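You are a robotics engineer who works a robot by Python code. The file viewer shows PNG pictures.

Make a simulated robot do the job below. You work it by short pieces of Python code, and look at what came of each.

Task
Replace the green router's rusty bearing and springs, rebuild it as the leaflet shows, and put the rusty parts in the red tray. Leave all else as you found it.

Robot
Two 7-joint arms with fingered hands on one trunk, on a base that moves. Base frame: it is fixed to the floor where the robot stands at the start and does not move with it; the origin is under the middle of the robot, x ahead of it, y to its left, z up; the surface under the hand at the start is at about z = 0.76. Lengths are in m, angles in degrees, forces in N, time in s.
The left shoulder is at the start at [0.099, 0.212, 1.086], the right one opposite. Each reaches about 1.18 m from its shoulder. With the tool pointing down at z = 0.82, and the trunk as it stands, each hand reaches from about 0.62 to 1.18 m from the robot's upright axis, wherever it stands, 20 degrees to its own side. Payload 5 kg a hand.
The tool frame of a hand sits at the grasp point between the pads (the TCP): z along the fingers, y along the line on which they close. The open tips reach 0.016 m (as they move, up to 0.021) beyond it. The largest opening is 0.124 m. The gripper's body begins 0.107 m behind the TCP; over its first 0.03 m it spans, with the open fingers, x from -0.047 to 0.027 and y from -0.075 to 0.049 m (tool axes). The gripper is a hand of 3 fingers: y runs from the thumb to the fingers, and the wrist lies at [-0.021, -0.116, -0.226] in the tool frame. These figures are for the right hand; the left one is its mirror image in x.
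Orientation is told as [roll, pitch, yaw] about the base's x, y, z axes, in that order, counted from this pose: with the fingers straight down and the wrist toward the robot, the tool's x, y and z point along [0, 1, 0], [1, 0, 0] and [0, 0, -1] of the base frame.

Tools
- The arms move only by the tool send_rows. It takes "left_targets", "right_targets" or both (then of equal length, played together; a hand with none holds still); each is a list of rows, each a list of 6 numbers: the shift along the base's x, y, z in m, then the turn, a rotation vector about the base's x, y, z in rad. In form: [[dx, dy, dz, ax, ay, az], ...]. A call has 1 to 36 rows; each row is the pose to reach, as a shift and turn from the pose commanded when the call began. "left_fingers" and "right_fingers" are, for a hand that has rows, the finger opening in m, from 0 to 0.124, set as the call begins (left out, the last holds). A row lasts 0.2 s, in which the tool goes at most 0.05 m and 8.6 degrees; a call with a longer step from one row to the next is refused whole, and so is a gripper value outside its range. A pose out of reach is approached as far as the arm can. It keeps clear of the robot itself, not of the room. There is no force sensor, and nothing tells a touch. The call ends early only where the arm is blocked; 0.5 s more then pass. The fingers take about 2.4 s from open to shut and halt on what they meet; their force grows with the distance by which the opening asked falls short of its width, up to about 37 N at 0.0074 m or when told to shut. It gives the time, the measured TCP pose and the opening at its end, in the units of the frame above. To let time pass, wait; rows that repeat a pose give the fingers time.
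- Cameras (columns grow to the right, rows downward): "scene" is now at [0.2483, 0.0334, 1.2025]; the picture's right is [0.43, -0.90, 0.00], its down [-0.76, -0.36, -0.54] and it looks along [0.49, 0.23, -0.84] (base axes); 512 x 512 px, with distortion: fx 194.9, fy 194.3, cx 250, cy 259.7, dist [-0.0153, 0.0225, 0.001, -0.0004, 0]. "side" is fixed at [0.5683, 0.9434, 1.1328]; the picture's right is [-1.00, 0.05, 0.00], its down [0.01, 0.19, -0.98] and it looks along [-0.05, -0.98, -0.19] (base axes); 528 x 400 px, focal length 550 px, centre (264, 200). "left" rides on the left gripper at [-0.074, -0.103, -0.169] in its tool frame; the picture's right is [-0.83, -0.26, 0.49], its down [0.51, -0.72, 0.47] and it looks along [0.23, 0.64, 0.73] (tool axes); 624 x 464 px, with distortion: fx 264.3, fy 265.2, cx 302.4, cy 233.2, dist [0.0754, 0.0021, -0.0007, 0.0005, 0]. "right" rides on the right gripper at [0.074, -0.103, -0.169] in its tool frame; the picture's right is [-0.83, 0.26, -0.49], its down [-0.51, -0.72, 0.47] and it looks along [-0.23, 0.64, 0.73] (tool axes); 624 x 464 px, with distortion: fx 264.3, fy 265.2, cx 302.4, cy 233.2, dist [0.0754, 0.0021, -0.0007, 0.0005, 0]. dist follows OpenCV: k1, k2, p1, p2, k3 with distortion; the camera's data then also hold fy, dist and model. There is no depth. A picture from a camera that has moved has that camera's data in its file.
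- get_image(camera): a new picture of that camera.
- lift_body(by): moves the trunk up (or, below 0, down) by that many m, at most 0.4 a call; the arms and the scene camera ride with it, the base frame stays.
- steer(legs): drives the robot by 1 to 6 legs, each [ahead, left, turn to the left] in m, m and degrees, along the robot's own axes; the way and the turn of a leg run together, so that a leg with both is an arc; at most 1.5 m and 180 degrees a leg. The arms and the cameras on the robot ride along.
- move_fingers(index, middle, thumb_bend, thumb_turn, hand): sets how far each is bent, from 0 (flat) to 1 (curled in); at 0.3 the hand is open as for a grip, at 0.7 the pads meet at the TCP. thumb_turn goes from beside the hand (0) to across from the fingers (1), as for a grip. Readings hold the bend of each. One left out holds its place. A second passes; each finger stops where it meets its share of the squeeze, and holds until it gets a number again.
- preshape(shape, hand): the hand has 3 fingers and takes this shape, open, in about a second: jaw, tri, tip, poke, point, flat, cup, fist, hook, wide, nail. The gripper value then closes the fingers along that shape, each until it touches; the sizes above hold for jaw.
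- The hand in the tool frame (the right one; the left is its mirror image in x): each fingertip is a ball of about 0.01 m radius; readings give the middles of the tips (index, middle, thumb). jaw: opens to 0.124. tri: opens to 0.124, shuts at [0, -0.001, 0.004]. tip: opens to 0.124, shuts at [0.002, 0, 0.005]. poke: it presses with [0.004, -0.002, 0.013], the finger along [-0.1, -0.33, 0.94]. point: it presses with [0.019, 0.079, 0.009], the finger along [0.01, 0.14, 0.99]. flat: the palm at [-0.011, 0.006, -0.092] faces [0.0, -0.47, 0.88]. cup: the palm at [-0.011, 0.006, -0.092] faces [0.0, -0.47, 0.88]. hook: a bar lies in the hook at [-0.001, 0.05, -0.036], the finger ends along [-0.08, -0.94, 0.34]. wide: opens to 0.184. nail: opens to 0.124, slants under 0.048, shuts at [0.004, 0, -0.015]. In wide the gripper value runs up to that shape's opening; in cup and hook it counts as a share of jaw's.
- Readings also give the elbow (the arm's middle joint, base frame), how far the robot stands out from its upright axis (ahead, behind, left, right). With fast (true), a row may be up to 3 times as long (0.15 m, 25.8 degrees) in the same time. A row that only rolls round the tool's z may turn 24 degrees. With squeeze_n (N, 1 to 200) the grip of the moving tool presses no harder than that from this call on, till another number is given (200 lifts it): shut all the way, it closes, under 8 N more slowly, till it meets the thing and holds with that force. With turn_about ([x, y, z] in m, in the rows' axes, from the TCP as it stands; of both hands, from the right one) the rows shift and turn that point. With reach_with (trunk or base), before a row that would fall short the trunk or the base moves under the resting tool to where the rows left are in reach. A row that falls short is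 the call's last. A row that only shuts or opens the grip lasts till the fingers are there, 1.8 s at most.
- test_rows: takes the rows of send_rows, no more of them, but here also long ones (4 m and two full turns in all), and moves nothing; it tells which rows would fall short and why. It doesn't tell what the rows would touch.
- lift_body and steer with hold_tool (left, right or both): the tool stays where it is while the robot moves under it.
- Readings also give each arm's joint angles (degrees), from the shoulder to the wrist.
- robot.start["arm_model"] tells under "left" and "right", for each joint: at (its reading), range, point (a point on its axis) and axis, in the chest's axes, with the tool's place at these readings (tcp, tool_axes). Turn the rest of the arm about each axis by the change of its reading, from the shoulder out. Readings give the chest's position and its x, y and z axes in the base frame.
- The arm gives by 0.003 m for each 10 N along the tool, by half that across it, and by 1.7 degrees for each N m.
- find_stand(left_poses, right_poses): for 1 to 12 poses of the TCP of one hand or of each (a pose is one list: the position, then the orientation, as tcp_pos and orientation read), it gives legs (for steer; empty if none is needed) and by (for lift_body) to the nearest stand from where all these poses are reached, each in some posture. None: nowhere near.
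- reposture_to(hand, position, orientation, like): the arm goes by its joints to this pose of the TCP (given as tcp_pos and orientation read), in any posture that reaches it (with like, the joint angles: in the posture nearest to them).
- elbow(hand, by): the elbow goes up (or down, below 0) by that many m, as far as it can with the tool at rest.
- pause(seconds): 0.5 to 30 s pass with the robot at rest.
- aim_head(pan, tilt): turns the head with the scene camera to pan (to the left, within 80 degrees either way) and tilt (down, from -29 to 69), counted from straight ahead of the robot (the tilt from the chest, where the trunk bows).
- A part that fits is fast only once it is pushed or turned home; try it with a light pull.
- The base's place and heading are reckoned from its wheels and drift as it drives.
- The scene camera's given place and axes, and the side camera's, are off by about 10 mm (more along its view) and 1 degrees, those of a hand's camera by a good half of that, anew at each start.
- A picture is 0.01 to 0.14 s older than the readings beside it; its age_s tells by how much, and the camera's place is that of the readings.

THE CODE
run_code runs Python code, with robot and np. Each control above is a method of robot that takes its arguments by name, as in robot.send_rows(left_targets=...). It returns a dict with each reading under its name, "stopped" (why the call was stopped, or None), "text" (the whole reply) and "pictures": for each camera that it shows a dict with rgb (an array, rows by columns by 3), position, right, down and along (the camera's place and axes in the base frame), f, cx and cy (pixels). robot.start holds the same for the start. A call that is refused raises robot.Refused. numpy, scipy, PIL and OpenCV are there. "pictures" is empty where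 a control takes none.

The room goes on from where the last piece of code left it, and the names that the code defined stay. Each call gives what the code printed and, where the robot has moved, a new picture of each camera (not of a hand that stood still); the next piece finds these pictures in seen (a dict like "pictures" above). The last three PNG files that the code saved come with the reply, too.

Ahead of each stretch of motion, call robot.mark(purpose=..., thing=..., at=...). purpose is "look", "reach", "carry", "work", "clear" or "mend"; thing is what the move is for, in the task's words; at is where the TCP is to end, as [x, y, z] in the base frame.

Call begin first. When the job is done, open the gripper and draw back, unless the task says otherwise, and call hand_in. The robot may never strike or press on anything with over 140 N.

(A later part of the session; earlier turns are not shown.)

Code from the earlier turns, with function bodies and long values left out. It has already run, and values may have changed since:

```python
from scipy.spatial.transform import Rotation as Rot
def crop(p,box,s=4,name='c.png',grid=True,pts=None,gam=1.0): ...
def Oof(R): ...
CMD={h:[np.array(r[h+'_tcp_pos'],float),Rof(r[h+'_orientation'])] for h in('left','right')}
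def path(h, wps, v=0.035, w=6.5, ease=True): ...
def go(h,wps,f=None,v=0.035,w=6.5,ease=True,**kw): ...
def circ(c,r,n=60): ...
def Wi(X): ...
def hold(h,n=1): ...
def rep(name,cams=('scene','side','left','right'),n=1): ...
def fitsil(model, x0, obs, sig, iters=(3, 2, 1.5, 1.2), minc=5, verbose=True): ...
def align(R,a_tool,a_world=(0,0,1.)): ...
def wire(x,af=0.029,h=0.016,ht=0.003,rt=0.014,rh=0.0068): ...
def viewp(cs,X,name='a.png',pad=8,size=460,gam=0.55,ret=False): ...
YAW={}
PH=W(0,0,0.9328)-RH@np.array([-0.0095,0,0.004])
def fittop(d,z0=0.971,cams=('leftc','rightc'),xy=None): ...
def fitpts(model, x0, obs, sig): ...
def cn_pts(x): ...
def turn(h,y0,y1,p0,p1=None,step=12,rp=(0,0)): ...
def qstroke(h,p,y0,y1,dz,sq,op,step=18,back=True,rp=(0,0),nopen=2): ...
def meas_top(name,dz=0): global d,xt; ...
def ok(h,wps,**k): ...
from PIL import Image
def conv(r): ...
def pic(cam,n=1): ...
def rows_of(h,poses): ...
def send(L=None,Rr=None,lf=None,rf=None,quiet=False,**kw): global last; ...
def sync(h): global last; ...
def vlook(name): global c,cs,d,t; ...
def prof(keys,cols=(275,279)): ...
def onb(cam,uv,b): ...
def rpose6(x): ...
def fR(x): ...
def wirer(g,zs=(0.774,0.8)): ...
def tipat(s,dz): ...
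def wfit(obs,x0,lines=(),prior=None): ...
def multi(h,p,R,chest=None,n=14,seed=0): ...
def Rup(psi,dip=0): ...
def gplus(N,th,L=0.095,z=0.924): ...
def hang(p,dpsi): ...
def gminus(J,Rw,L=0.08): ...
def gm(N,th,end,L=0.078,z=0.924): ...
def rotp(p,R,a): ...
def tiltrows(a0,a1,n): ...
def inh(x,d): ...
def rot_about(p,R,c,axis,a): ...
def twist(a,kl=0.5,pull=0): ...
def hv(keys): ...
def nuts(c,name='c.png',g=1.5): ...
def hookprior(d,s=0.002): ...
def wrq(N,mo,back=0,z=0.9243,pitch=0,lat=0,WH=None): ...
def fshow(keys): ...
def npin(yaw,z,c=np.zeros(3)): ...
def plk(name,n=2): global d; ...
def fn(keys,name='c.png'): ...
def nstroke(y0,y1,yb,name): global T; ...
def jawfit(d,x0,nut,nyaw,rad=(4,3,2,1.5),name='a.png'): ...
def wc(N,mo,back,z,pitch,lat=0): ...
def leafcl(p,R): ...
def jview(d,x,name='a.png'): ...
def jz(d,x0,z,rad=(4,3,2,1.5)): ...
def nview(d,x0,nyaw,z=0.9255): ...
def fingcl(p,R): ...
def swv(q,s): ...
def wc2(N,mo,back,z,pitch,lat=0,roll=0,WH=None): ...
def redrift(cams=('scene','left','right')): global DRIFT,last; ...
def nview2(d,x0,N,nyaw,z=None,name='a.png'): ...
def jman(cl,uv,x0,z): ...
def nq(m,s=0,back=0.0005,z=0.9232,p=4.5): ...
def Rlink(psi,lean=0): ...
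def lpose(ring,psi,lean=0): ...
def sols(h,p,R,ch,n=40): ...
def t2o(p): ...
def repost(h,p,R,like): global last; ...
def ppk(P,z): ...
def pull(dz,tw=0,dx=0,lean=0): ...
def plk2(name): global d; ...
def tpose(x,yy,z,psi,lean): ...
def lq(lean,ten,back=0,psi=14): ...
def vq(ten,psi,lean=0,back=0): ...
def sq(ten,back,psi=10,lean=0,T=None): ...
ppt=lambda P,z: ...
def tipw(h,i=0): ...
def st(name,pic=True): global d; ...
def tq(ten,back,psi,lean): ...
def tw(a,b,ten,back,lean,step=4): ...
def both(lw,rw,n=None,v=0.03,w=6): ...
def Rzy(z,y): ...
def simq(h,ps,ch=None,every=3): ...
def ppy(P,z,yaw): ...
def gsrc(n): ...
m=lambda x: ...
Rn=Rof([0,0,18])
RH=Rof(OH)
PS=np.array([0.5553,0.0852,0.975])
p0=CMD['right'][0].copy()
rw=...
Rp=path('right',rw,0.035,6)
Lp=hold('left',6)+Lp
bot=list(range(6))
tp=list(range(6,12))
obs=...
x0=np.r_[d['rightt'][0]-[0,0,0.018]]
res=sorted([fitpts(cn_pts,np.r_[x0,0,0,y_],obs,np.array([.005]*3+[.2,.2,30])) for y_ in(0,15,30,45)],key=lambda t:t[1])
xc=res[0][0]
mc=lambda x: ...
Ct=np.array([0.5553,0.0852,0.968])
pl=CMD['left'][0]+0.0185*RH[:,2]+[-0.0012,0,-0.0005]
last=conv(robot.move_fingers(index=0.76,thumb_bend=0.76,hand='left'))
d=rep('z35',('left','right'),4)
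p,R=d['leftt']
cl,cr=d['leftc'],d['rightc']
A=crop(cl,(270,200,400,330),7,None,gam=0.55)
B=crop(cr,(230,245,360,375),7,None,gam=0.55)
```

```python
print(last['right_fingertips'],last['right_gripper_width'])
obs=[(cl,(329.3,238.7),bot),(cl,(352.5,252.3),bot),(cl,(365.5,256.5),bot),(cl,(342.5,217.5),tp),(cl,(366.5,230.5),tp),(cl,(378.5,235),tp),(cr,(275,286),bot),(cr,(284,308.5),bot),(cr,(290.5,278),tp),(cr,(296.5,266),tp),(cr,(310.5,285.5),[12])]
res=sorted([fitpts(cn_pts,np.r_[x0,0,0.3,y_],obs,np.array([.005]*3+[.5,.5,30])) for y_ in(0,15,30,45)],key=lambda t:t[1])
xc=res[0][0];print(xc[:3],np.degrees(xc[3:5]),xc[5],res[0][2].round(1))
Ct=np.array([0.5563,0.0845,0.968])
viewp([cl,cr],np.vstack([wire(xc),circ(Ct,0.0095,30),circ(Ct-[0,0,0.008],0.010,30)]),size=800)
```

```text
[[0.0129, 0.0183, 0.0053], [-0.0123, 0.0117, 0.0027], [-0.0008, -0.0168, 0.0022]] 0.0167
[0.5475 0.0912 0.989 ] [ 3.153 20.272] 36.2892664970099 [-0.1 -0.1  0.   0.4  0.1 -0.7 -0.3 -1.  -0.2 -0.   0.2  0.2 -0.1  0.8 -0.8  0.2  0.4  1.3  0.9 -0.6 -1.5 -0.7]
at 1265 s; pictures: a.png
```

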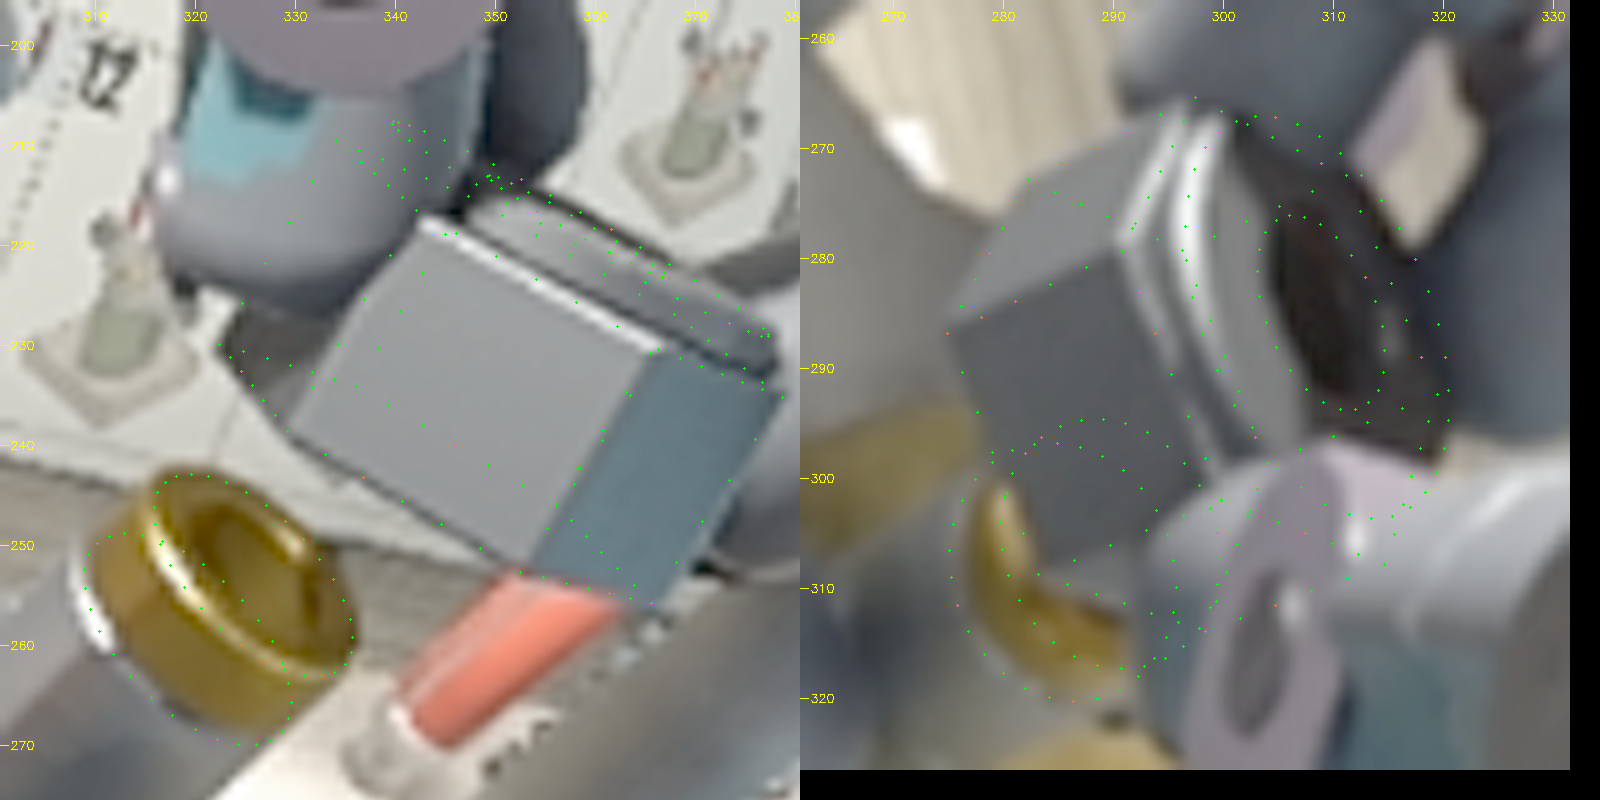

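```python
robot.mark(purpose='mend',thing='collet nut (set it upright over the collet)',at=[0.556,0.085,0.99])
def nut_in_tool(xc):
    p,R=d['rightt'];return R.T@(xc[:3]-p),R.T@Rot.from_rotvec([xc[3],xc[4],0]).apply([0,0,1])
CNb,CNa=nut_in_tool(xc);print(CNb,CNa)
dev=d['rightt'][0]-CMD['right'][0]
Rt=align(CMD['right'][1],CNa);pt=np.r_[Ct[:2],0.982]-Rt@CNb-dev;print(pt,Oof(Rt))
wps=[(pt,Rt)]
if ok('right',wps): r=go('right',wps,v=0.006,w=4.5,squeeze_n=10)
d=rep('z36',('left','right'),4);print(last['left_fingertips'])
cl,cr=d['leftc'],d['rightc']
p,R=d['rightt'];ax=R@CNa;xp=np.r_[p+R@CNb,-ax[1],ax[0],xc[5]]
viewp([cl,cr],np.vstack([wire(xp),circ(Ct,0.0095,30),circ(Ct-[0,0,0.008],0.010,30)]),size=800)
```

```text
[ 0.0104 -0.0023  0.0163] [-0.295   0.1944 -0.9355]
[0.5578 0.0795 1.0005] [-17.5009 -11.2108  49.731 ]
t 1267.0 stopped None
right [0.5587, 0.0794, 1.0013] [-17.6, -11.2, 49.78] w 0.0149 err mm [ 0.9 -0.1  0.8] deg [-0.1 -0.1  0. ] 
   tips [[0.0129, 0.0183, 0.0053], [-0.0127, 0.0107, 0.0025], [-0.0011, -0.0179, 0.0028]] q [68.5, 31.9, -74.6, 114.9, 25.6, -64.0, 30.1]
left true tcp [0.5547 0.0912 0.9256] router [-0.0011  0.0061  0.9256] dev mm [-1.4 -2.6 -0. ] deg [-0.1 -0.1  0.2]
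right true tcp [0.5578 0.0793 1.0014] router [ 0.0023 -0.0057  1.0014] dev mm [ 0.  -0.2  1. ] deg [-0.1 -0.1 -0. ]
[[-0.009, 0.02, 0.0035], [0.0145, 0.1125, -0.0086], [-0.0111, -0.0147, 0.0053]]
at 1267 s; pictures: scene, right, side, a.png
```

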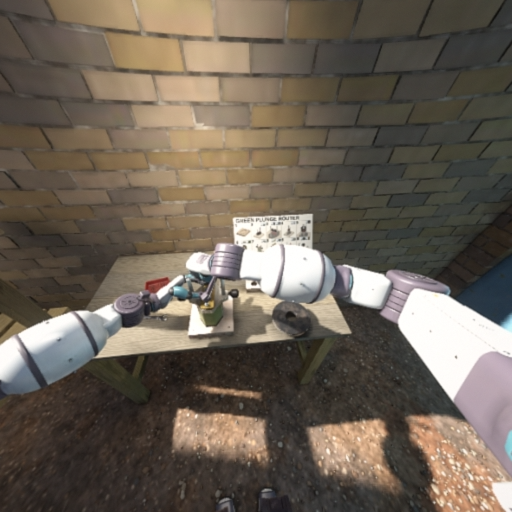

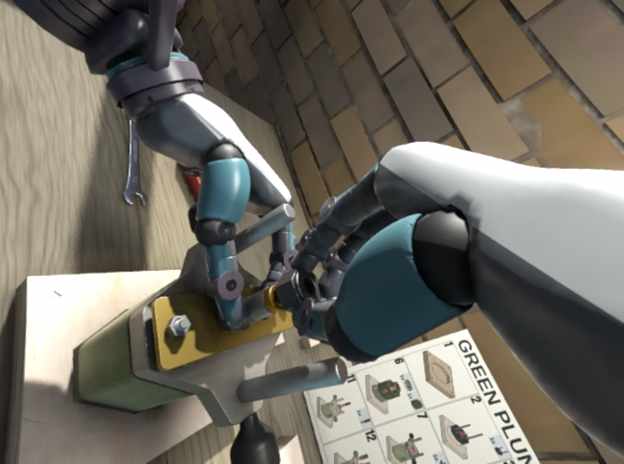

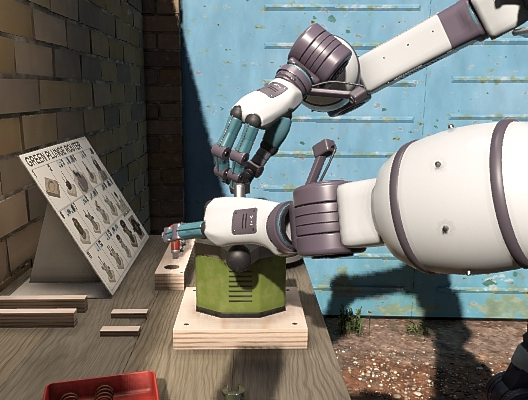

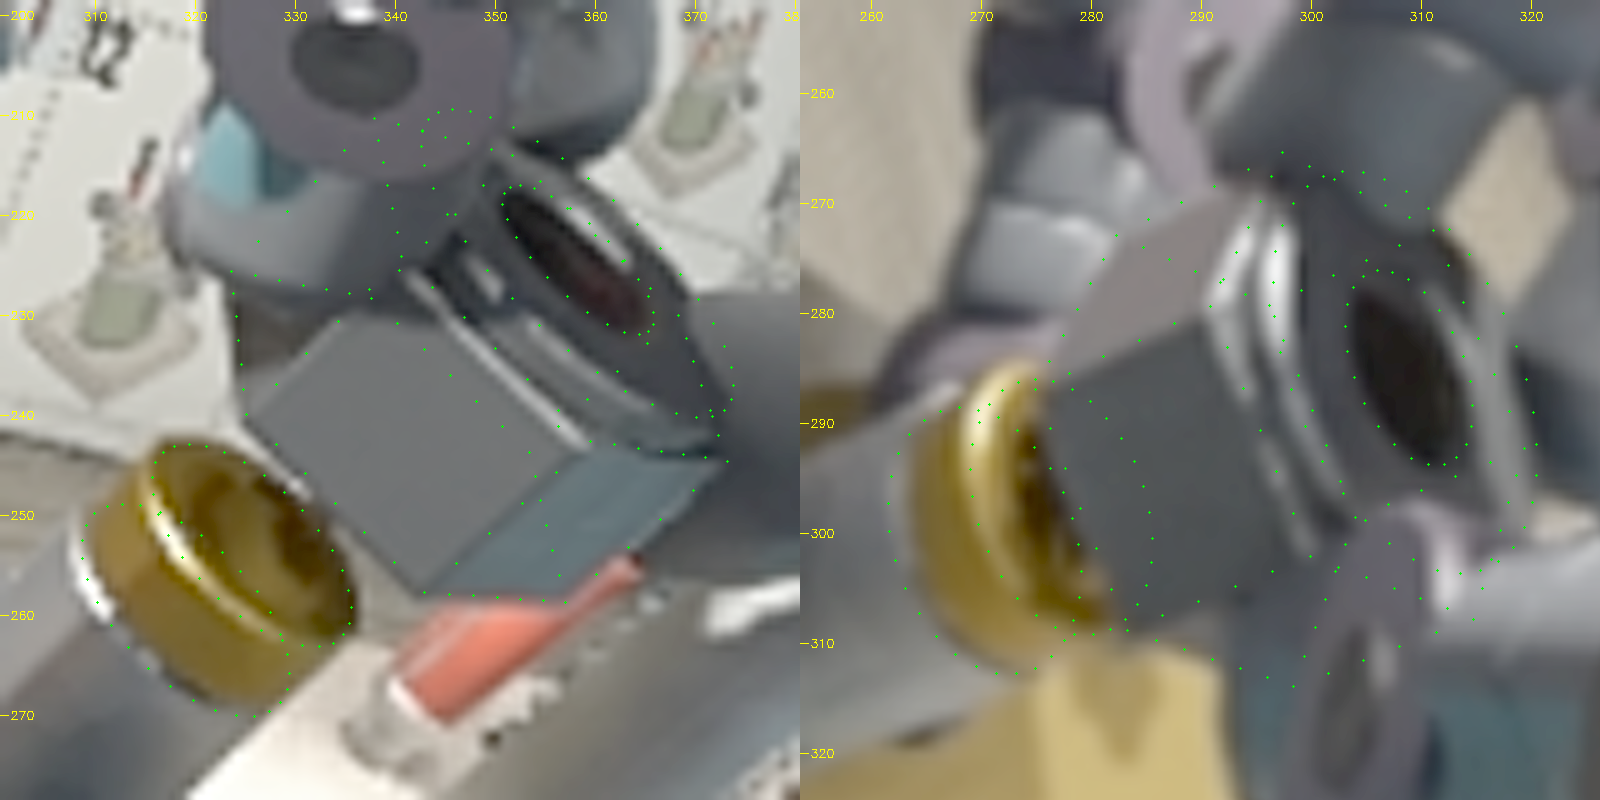

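```python
obs=[(cl,(324,239.5),bot),(cl,(342.5,258),bot),(cl,(357,258.5),bot),(cl,(341.3,225.3),tp),(cl,(358.5,243.5),tp),(cl,(372.5,244),tp),(cl,(357.7,224.3),[12]),(cr,(276,287.3),bot),(cr,(284,309.5),bot),(cr,(290.5,280),tp),(cr,(295.5,268),tp),(cr,(299.5,302.5),tp),(cr,(308.7,286),[12])]
xc,_,rs=fitpts(cn_pts,xp,obs,np.array([.005]*3+[.5,.5,30]));print(xc[:3],np.degrees(xc[3:5]),xc[5],rs.round(1))
mc=lambda x:[np.vstack([circ(x,0.0090,36),circ(x-[0,0,0.001],0.0098,36),circ(x-[0,0,0.0075],0.0098,36)])]
Ct=fitsil(mc,Ct,[(cl,0,None),(cr,0,lambda p:p[:,0]<275.5+(p[:,1]-287)*0.3)],[.002]*3,iters=(2,1.5,1.2));print(Ct)
viewp([cl,cr],np.vstack([wire(xc),mc(Ct)[0]]),size=800)
```

```text
[0.5557 0.0829 0.9822] [-1.4789 -1.305 ] 36.522145515965185 [ 0.6  0.7 -0.2 -0.2 -0.3 -0.1 -1.4 -0.5  0.1 -0.3  0.2  0.6  0.2  0.2 -1.1  0.8 -0.3  0.2 -0.1  0.2  1.4 -1.9  0.4  0.1  0.2 -0.8]
fit n [37, 25] med px 0.31
[0.5562 0.0837 0.9685]
at 1267 s; pictures: a.png
```

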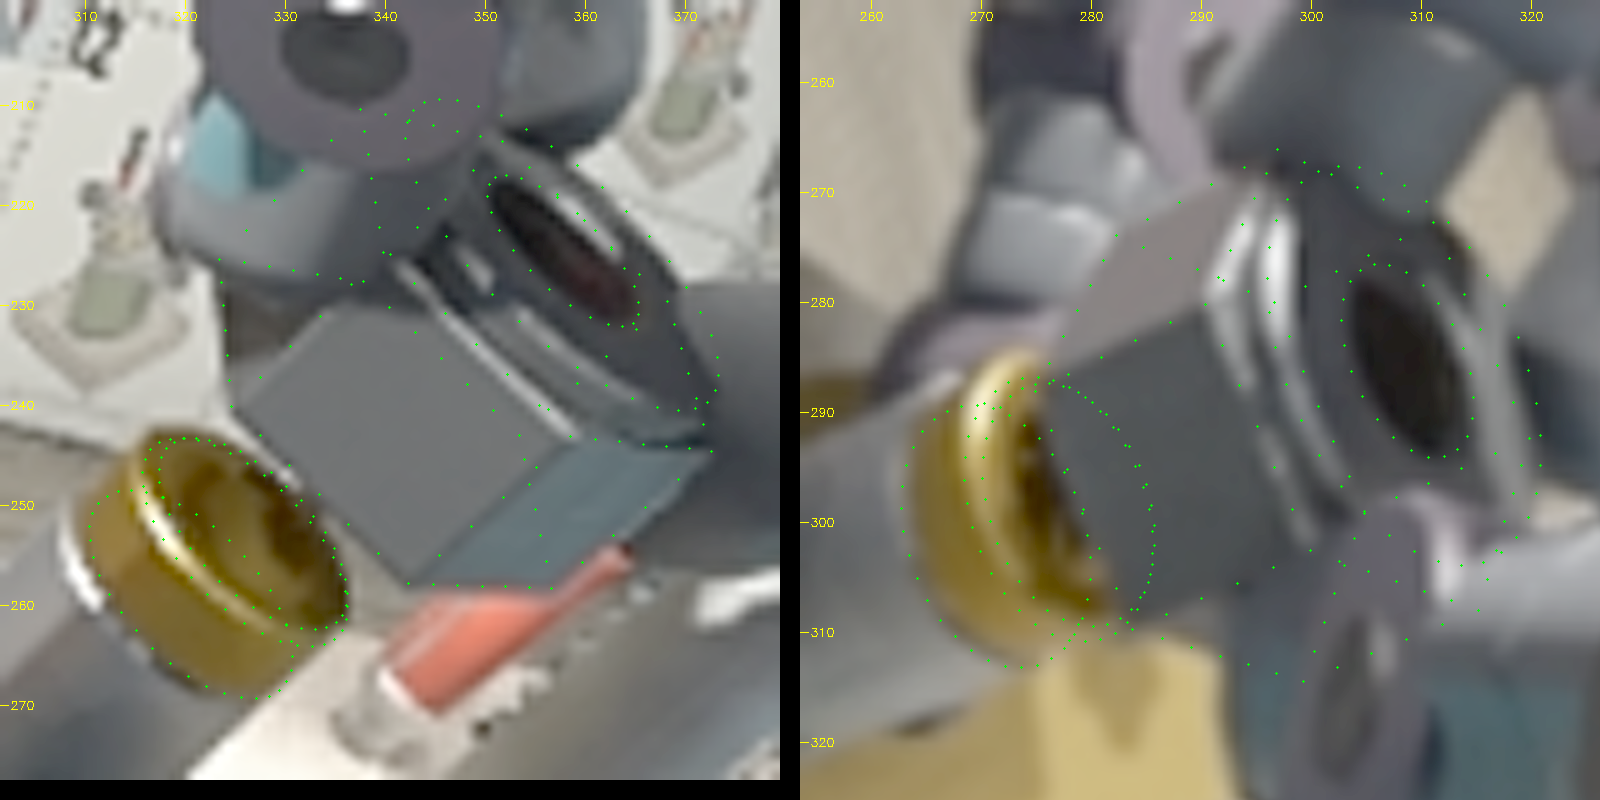

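```python
robot.mark(purpose='carry',thing='collet nut',at=[float(v) for v in CMD['right'][0]+[0,0,-0.025]])
CNb,CNa=nut_in_tool(xc)
p0,R0_=CMD['right'][0].copy(),CMD['right'][1].copy();dv=np.array([0.0005,0.0008,0])
r=send(Rr=[(p0+dv+[0,0,-z],R0_) for z in(0.004,0.009,0.0125,0.015,0.0175,0.020,0.022,0.024,0.0255)])
d=rep('z37',('left','right'),4);print(last['left_fingertips'])
cl,cr=d['leftc'],d['rightc']
p,R=d['rightt'];ax=R@CNa;xp=np.r_[p+R@CNb,-ax[1],ax[0],xc[5]];print(xp)
viewp([cl,cr],np.vstack([wire(xp),circ(np.r_[Ct[:2],0.94],0.0105,30)]),size=800)
```

```text
t 1269.0 stopped None
right [0.5578, 0.0822, 0.9875] [-17.5, -11.8, 49.88] w 0.0129 err mm [-0.5  1.9 12.5] deg [ 0.5 -0.4  0.1] 
   tips [[0.0122, 0.0132, 0.0036], [-0.013, 0.0102, 0.0026], [0.0008, -0.0116, 0.0005]] q [67.4, 31.9, -75.3, 114.0, 23.9, -62.2, 30.9]
left true tcp [0.5535 0.0918 0.9251] router [-0.0024  0.0067  0.9251] dev mm [-2.7 -1.9 -0.5] deg [-0.1 -0.2  0.4]
right true tcp [0.557  0.0812 0.9873] router [ 0.0014 -0.0037  0.9873] dev mm [-1.4  1.  12.4] deg [ 0.5 -0.5 -0. ]
[[-0.0087, 0.0195, 0.0032], [0.0145, 0.1125, -0.0086], [-0.0117, -0.0118, 0.0035]]
[ 0.555   0.0851  0.9681 -0.0158 -0.0298 36.5221]
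at 1269 s; pictures: scene, right, left, side, a.png
```

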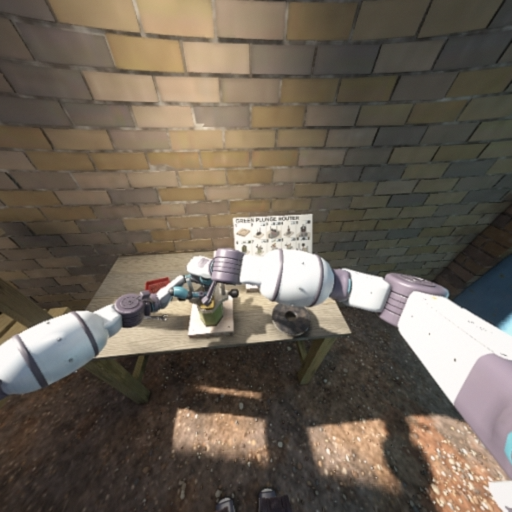

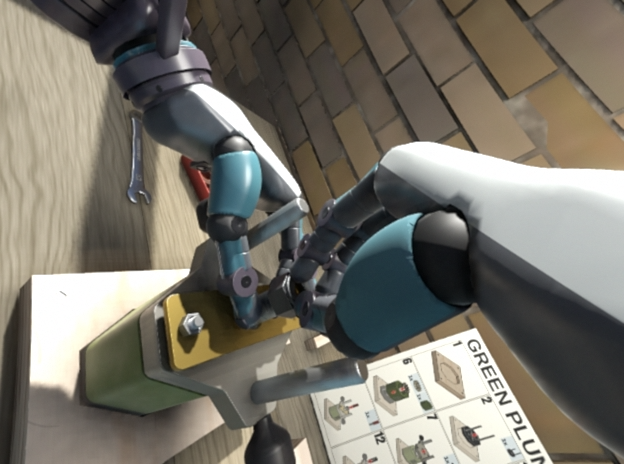

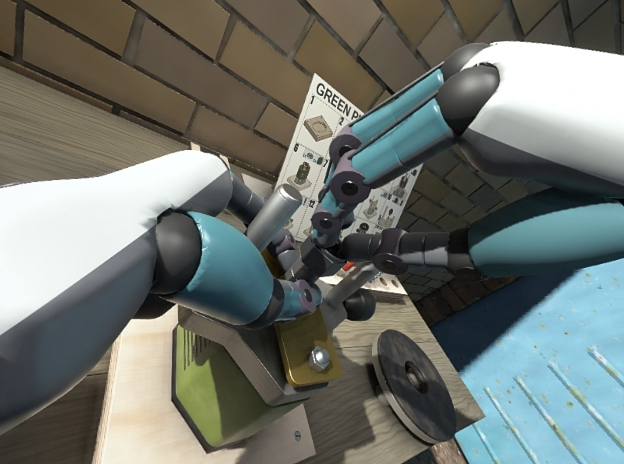

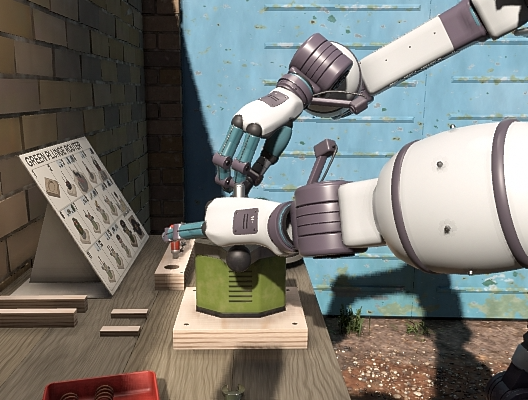

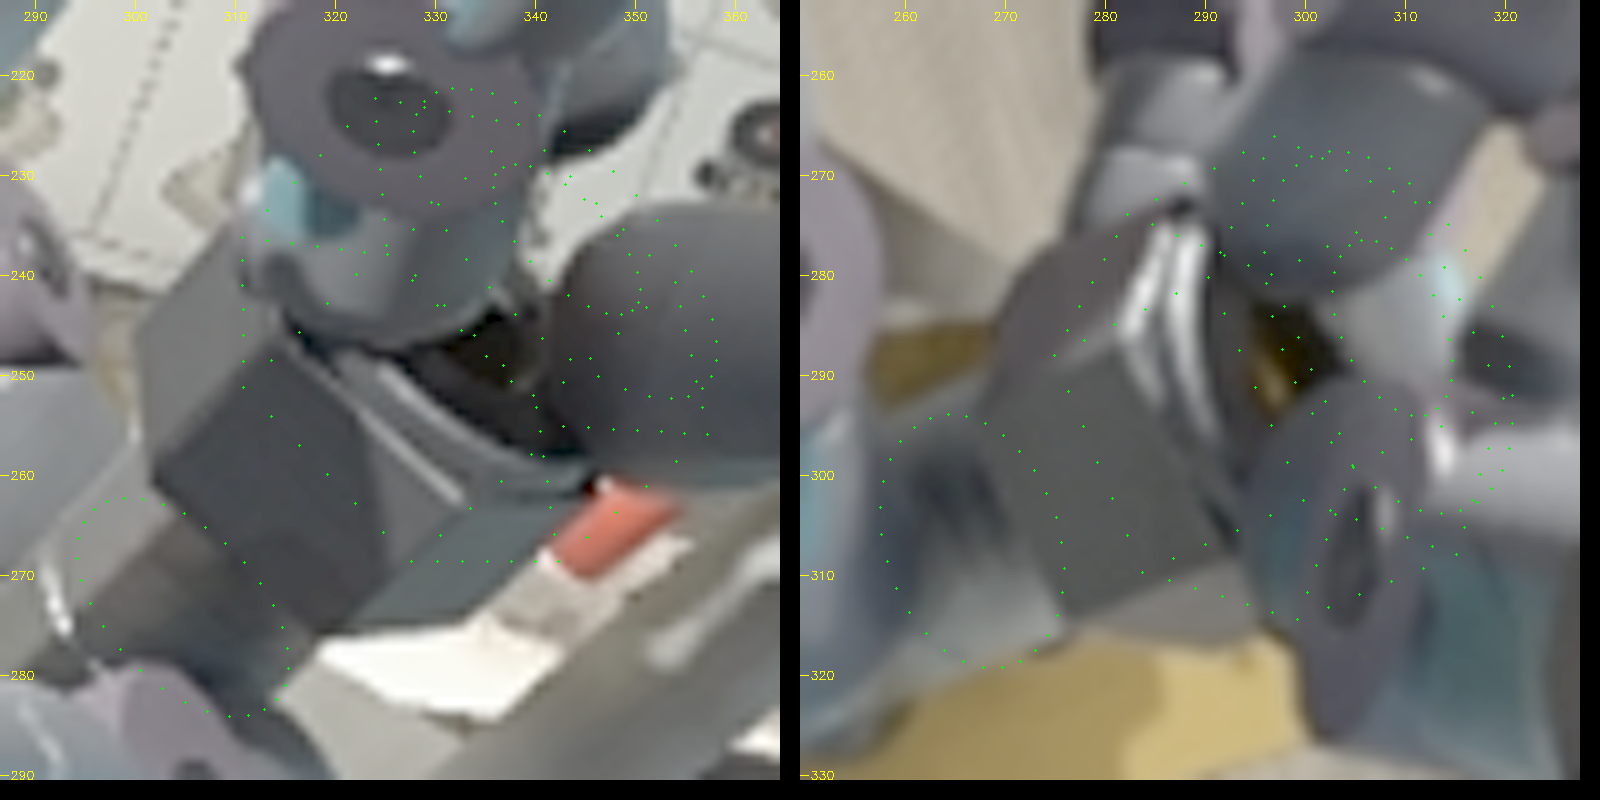

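```python
p0,R0_=CMD['right'][0].copy(),CMD['right'][1].copy()
robot.mark(purpose='reach',thing='collet nut',at=[0.5555,0.084,0.971])
r=send(Rr=[(p0+[0,0,z],R0_) for z in(0.006,0.012,0.017)],quiet=True)
pk=np.array([0.5555,0.0838,0.9905])
r=go('right',[(pk,[0,0,48])],f=0.042,v=0.006,w=5);YAW['right']=48
d=rep('z38',('left','right'),4);print(last['left_fingertips'])
xt=fittop(d,0.977,xy=Ct[:2]);print(xt)
viewp([d['leftc'],d['rightc']],np.vstack([circ(xt,0.0068,24),circ(xt,0.014,36),circ(np.r_[Ct[:2],0.94],0.0105,30)]),size=800)
```

```text
t 1272.0 stopped None
right [0.5563, 0.0831, 0.9912] [-0.3, 0.1, 48.18] w 0.0401 err mm [ 0.8 -0.7  0.7] deg [-0.3 -0.2  0.2] 
   tips [[0.0118, 0.03, 0.005], [-0.0127, 0.0313, 0.0044], [-0.0009, -0.0322, 0.0042]] q [71.9, 30.2, -72.3, 105.7, 51.8, -64.4, 24.5]
left true tcp [0.554  0.0923 0.9261] router [-0.0019  0.0073  0.9261] dev mm [-2.2 -1.4  0.5] deg [-0.  -0.1  0.2]
right true tcp [0.5552 0.0833 0.9908] router [-0.0005 -0.0017  0.9908] dev mm [-0.3 -0.5  0.3] deg [-0.2 -0.2  0.1]
[[-0.0087, 0.0195, 0.0032], [0.0145, 0.1125, -0.0086], [-0.0125, -0.0127, 0.0038]]
[0.558  0.0845 0.9765]
at 1272 s; pictures: scene, right, side, a.png
```

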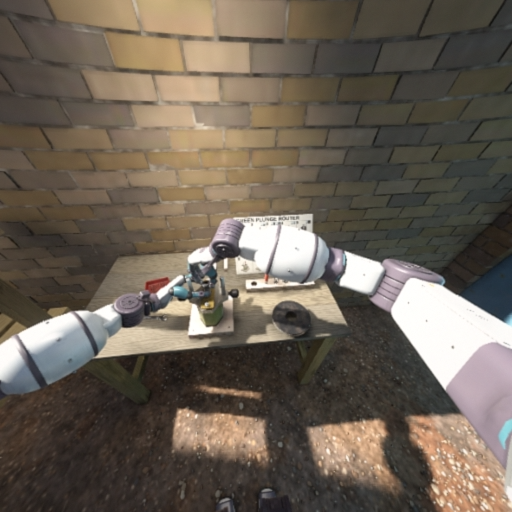

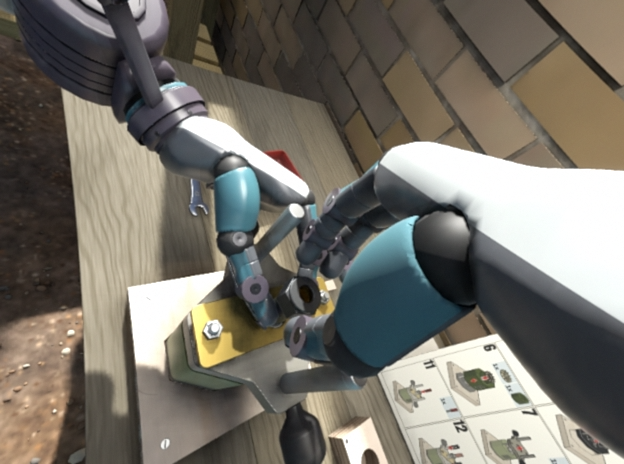

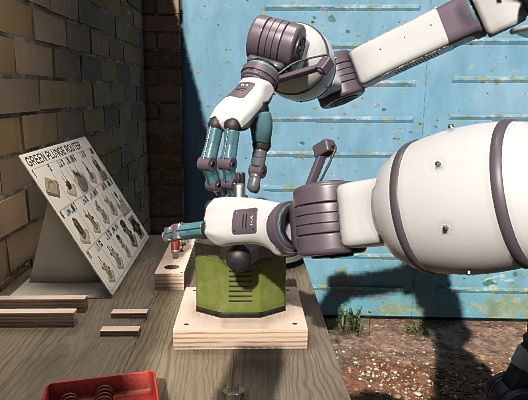

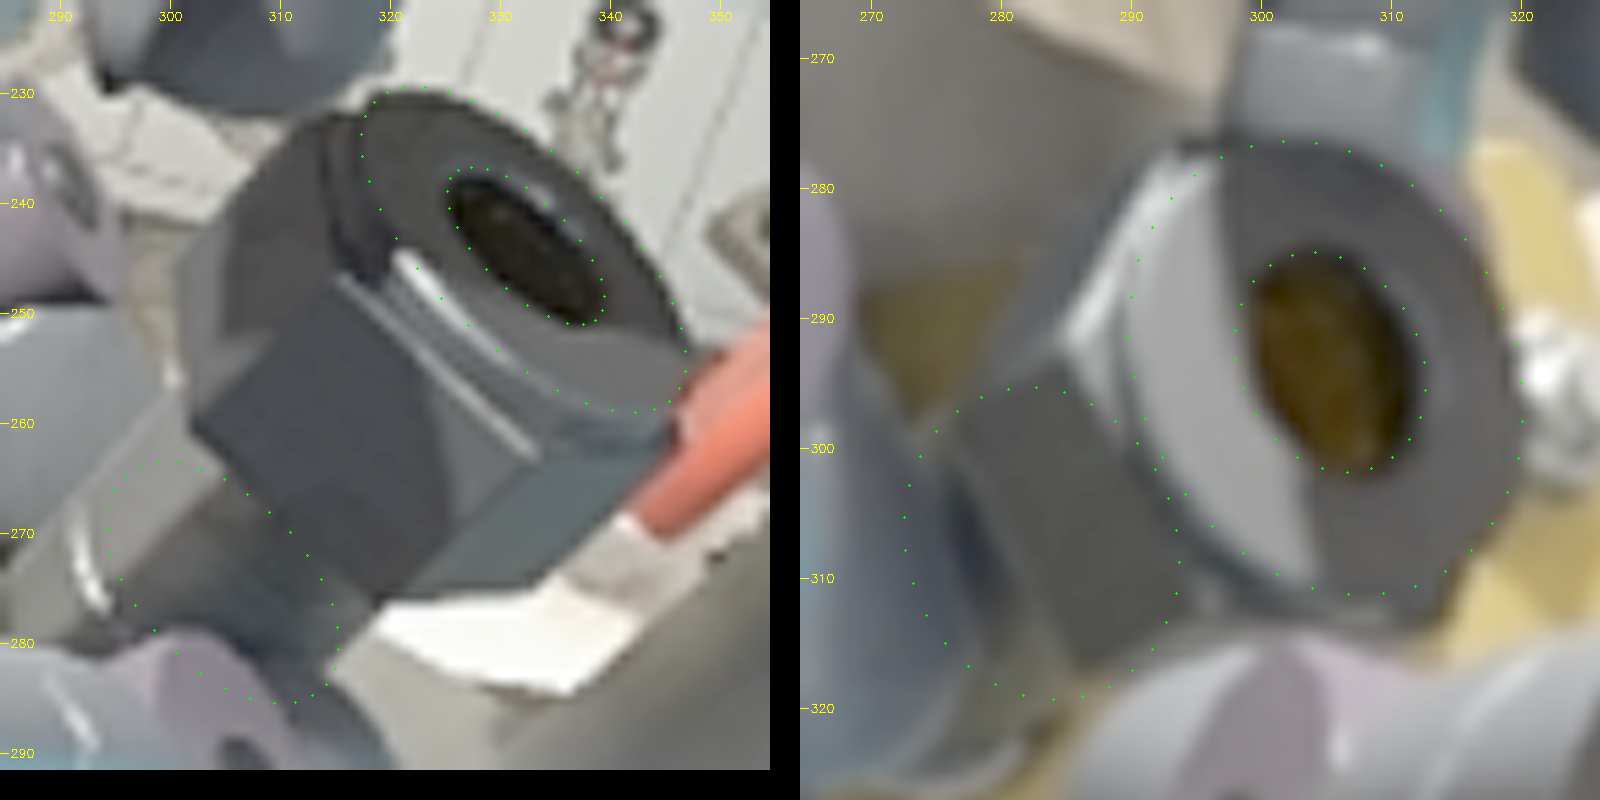

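```python
robot.mark(purpose='work',thing='collet nut',at=[0.5575,0.0845,0.968])
pc=np.r_[xt[:2]+[0.0005,0.0008],xt[2]-0.0070]
print(ok('right',[(pc,[0,0,48]),(pc,[0,0,0]),(pc,[0,0,-42])]))
r=go('right',[(pc,[0,0,48])],v=0.008,ease=False,quiet=True)
qstroke('right',pc,48,-42,-0.002,18,0.040,step=12,back=False)
meas_top('c1',-0.0003);print(last['right_fingertips'],last['left_fingertips'],last['right_joint angles'])
viewp([d['leftc'],d['rightc']],np.vstack([circ(xt,0.0068,24),circ(xt,0.014,36),circ(np.r_[Ct[:2],0.94],0.0105,30)]),size=700)
```

```text
True
t 1276.5 w 0.0243 0.011 err [-1.  -1.4  1.8] c1 top [0.0027 0.001  0.9756]
[[0.0127, 0.0135, 0.0064], [-0.0122, 0.0117, 0.0044], [-0.0059, -0.0186, 0.0017]] [[-0.0087, 0.0195, 0.0032], [0.0145, 0.1125, -0.0086], [-0.013, -0.0119, 0.0041]] [73.3, 13.5, -79.2, 98.1, 29.8, -115.0, 113.0]
at 1277 s; pictures: scene, right, side, a.png
```

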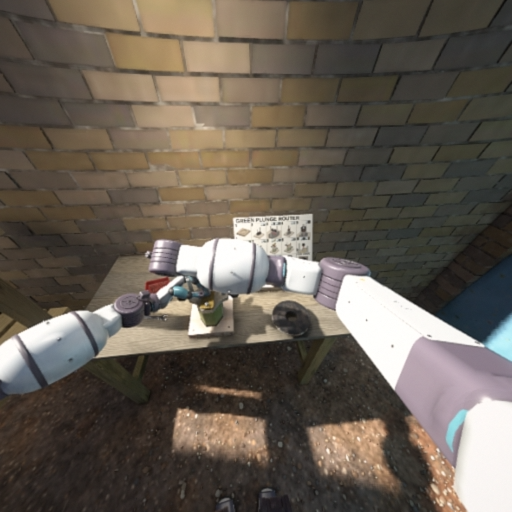

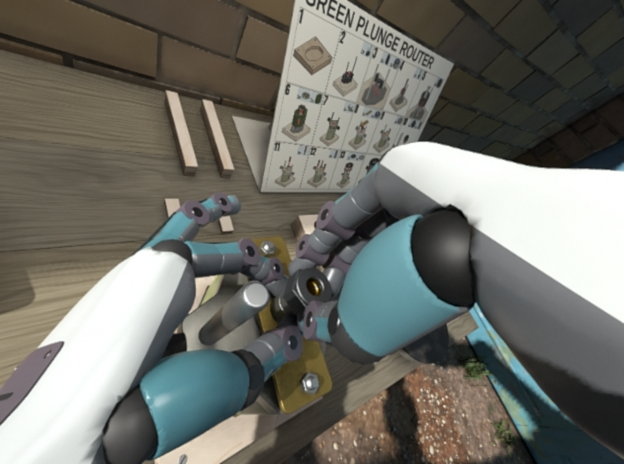

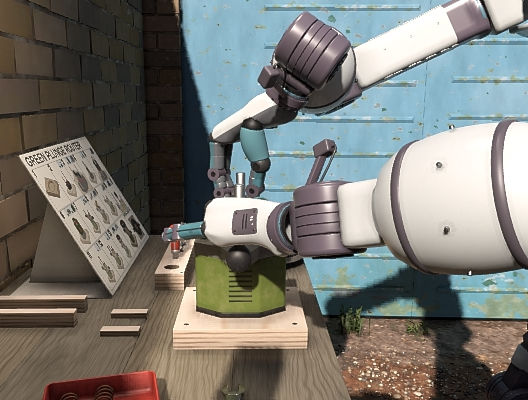

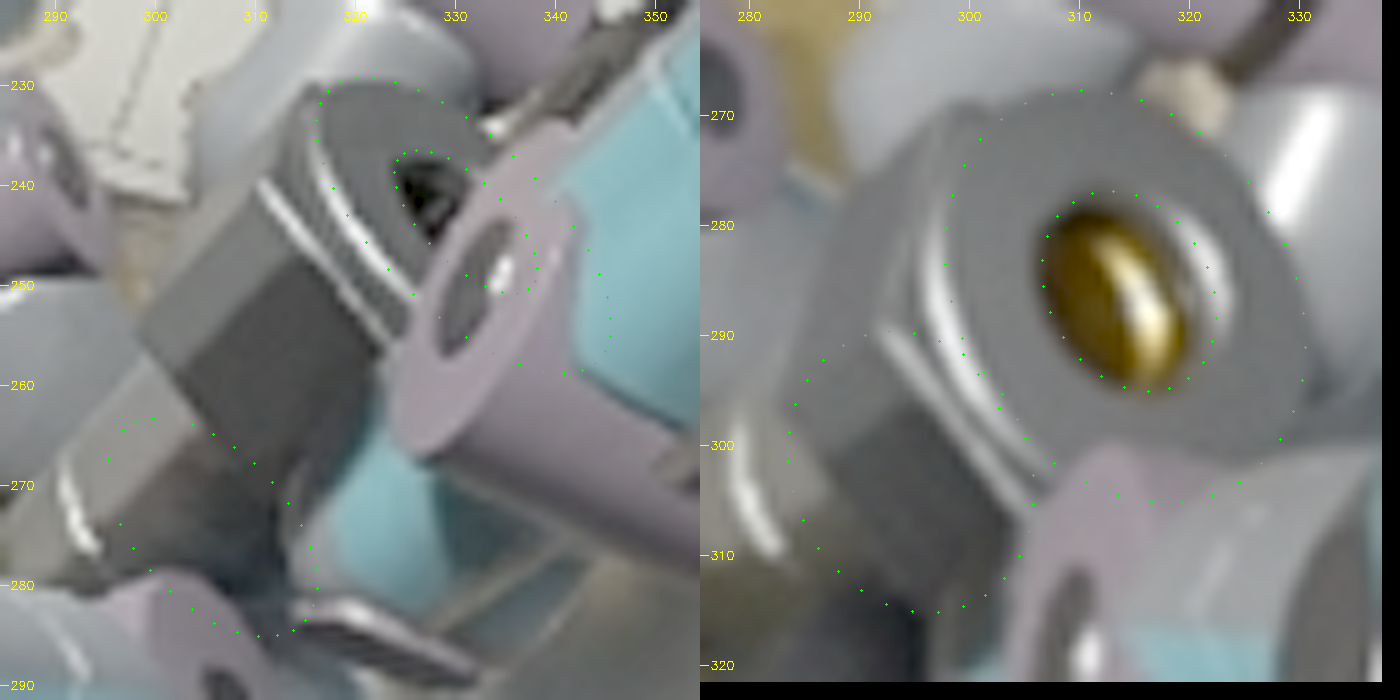

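```python
CL=[]
def cback(name,y0=48,low=0.0070,op=0.040,dzg=-0.0004):
    global xt
    p0=CMD['right'][0].copy();R0_=CMD['right'][1];p=np.r_[0.5580,0.0855,xt[2]-low]
    pre=[(p0+(p-p0)*(i+1)/2+[0,0,1e-4*(i==0)],R0_) for i in range(2)]
    send(Rr=pre+turn('right',YAW['right'],y0,p,p,step=22),rf=op,quiet=True);YAW['right']=y0
    meas_top(name,dzg);CL.append((name,xt.copy()))
def cturn(y1=-40,sqz=12,dz=-0.0012,step=15):
    p=CMD['right'][0].copy()
    send(Rr=hold('right',1),rf=0.0,squeeze_n=sqz,quiet=True);w0=last['right_gripper_width']
    send(Rr=turn('right',YAW['right'],y1,p,p+[0,0,dz],step=step),quiet=True);YAW['right']=y1
    print('t',last['clock'],'w',w0,last['right_gripper_width'],'err',((np.array(last['right_tcp_pos'])-CMD['right'][0])*1e3).round(1),round(last['right_orientation'][2]-y1,1),last['right_fingertips'][2],'L',last['left_fingertips'][0],last['left_fingertips'][2])
ims=[]
for i in range(3):
    cback('c%d'%(2+i));ims.append(viewp([d['leftc'],d['rightc']],np.vstack([circ(xt,0.0068,24),circ(xt,0.014,36),circ(np.r_[Ct[:2],0.94],0.0105,30)]),size=460,ret=True))
    cturn()
Image.fromarray(np.vstack(ims)).save('a.png')
```

```text
c2 top [ 0.0034 -0.0002  0.9753]
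t 1283.7 w 0.0252 0.0198 err [-1.8 -1.7 -0. ] -0.0 [-0.0012, -0.0191, 0.0025] L [-0.0087, 0.0195, 0.0032] [-0.0143, -0.0127, 0.0037]
c3 top [ 0.0026 -0.0008  0.9758]
t 1289.6 w 0.0204 0.0188 err [-1.   0.   2.4] 0.1 [0.0027, -0.0172, 0.0035] L [-0.0087, 0.0195, 0.0032] [-0.0136, -0.011, 0.0039]
c4 top [ 0.0028 -0.0015  0.9754]
t 1295.5 w 0.023 0.0211 err [ 1.5 -0.4 -0.8] 0.3 [-0.0031, -0.0253, 0.0025] L [-0.0087, 0.0195, 0.0032] [-0.0136, -0.011, 0.0039]
at 1295 s; pictures: scene, right, side, a.png
```

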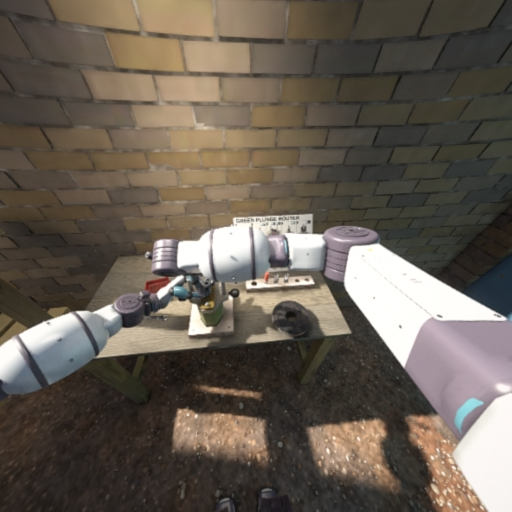

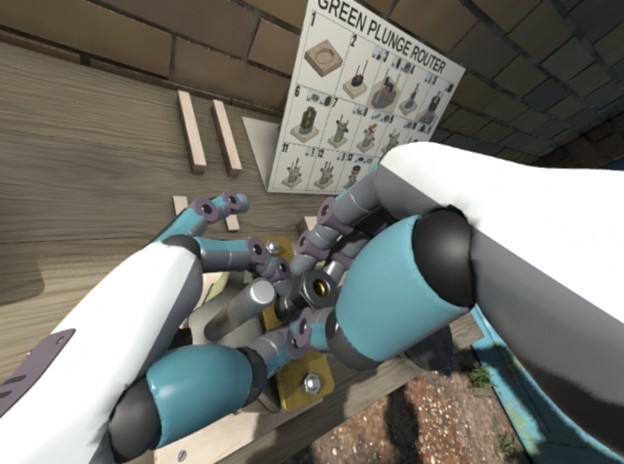

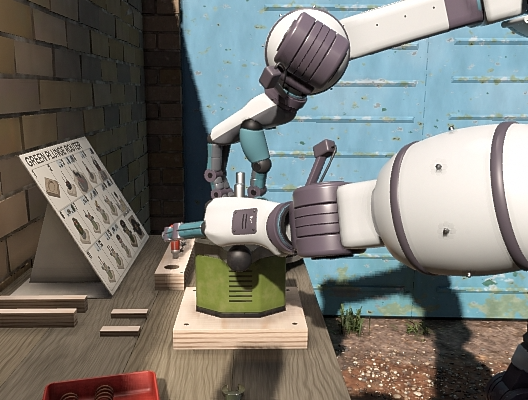

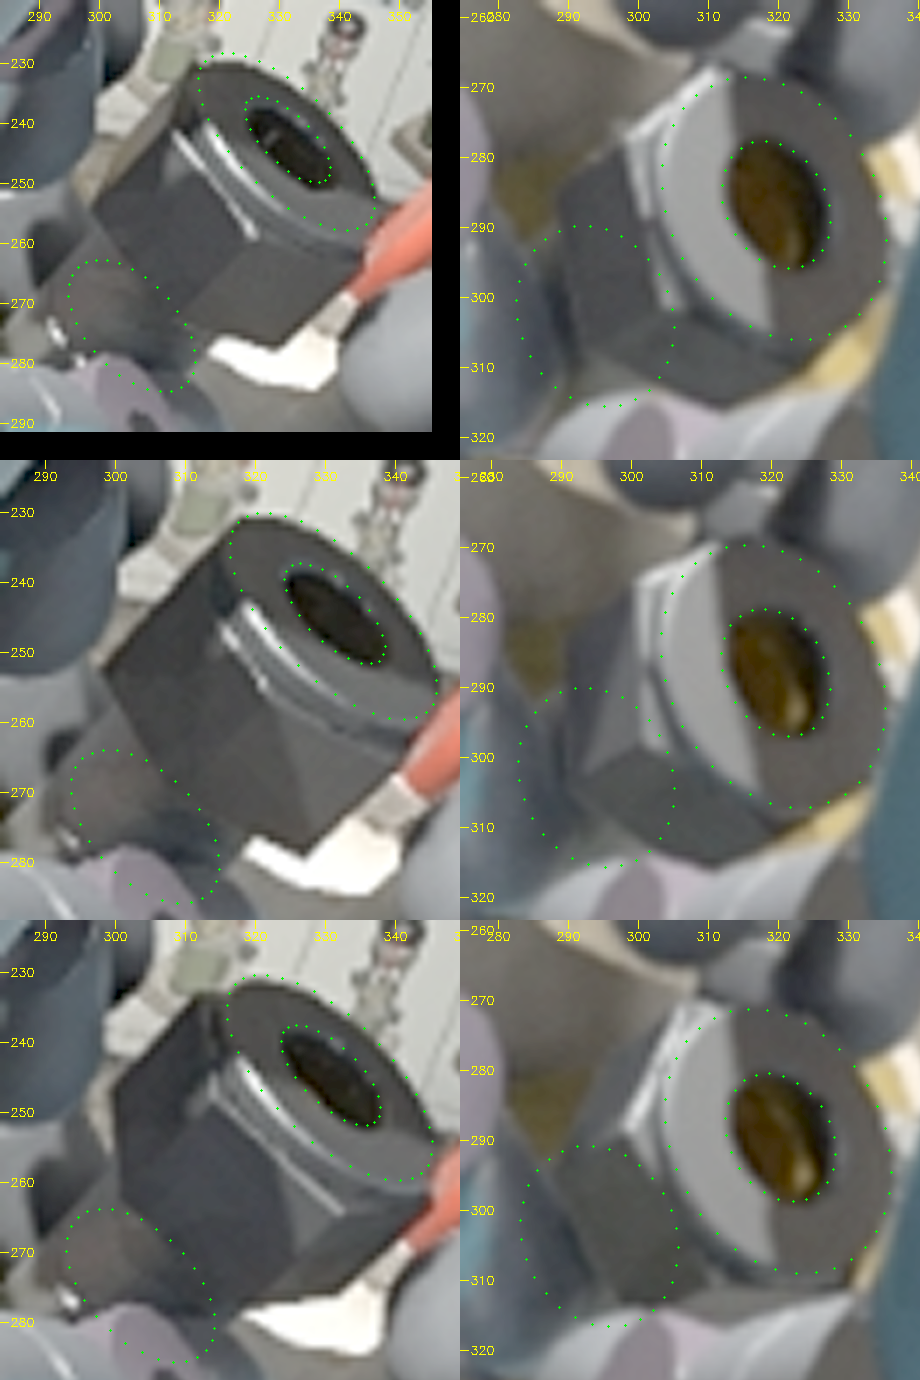

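```python
ims=[]
for i in range(4):
    cback('c%d'%(5+i));ims.append(np.hstack([crop(d['left'],(280,220,360,300),5,None,gam=0.55),crop(d['right'],(270,255,350,335),5,None,gam=0.55)]))
    cturn(step=18)
Image.fromarray(np.vstack([np.hstack(ims[:2]),np.hstack(ims[2:])])).save('a.png')
```

```text
c5 top [ 0.0022 -0.0017  0.9751]
t 1301.3 w 0.0238 0.0217 err [1.2 0.5 0.8] 0.1 [0.0027, -0.018, 0.0017] L [-0.0085, 0.0202, 0.0033] [-0.0123, -0.0118, 0.0036]
c6 top [ 0.0025 -0.0006  0.9751]
t 1308.0 w 0.0232 0.019 err [ 1.6 -0.5  0.6] -0.1 [0.0002, -0.0213, 0.0026] L [-0.0085, 0.0202, 0.0033] [-0.0123, -0.0118, 0.0036]
c7 top [ 0.002  -0.0015  0.9746]
t 1313.6 w 0.0252 0.0239 err [ 0.7 -1.  -0.1] 0.2 [-0.001, -0.022, 0.003] L [-0.0085, 0.0202, 0.0033] [-0.0134, -0.013, 0.0041]
c8 top [ 0.0021 -0.0012  0.9742]
t 1319.3 w 0.026 0.0189 err [ 1.3 -0.6  2.8] -0.0 [0.0007, -0.0191, 0.0033] L [-0.0085, 0.0202, 0.0033] [-0.0134, -0.013, 0.0041]
at 1319 s; pictures: scene, side, a.png
```

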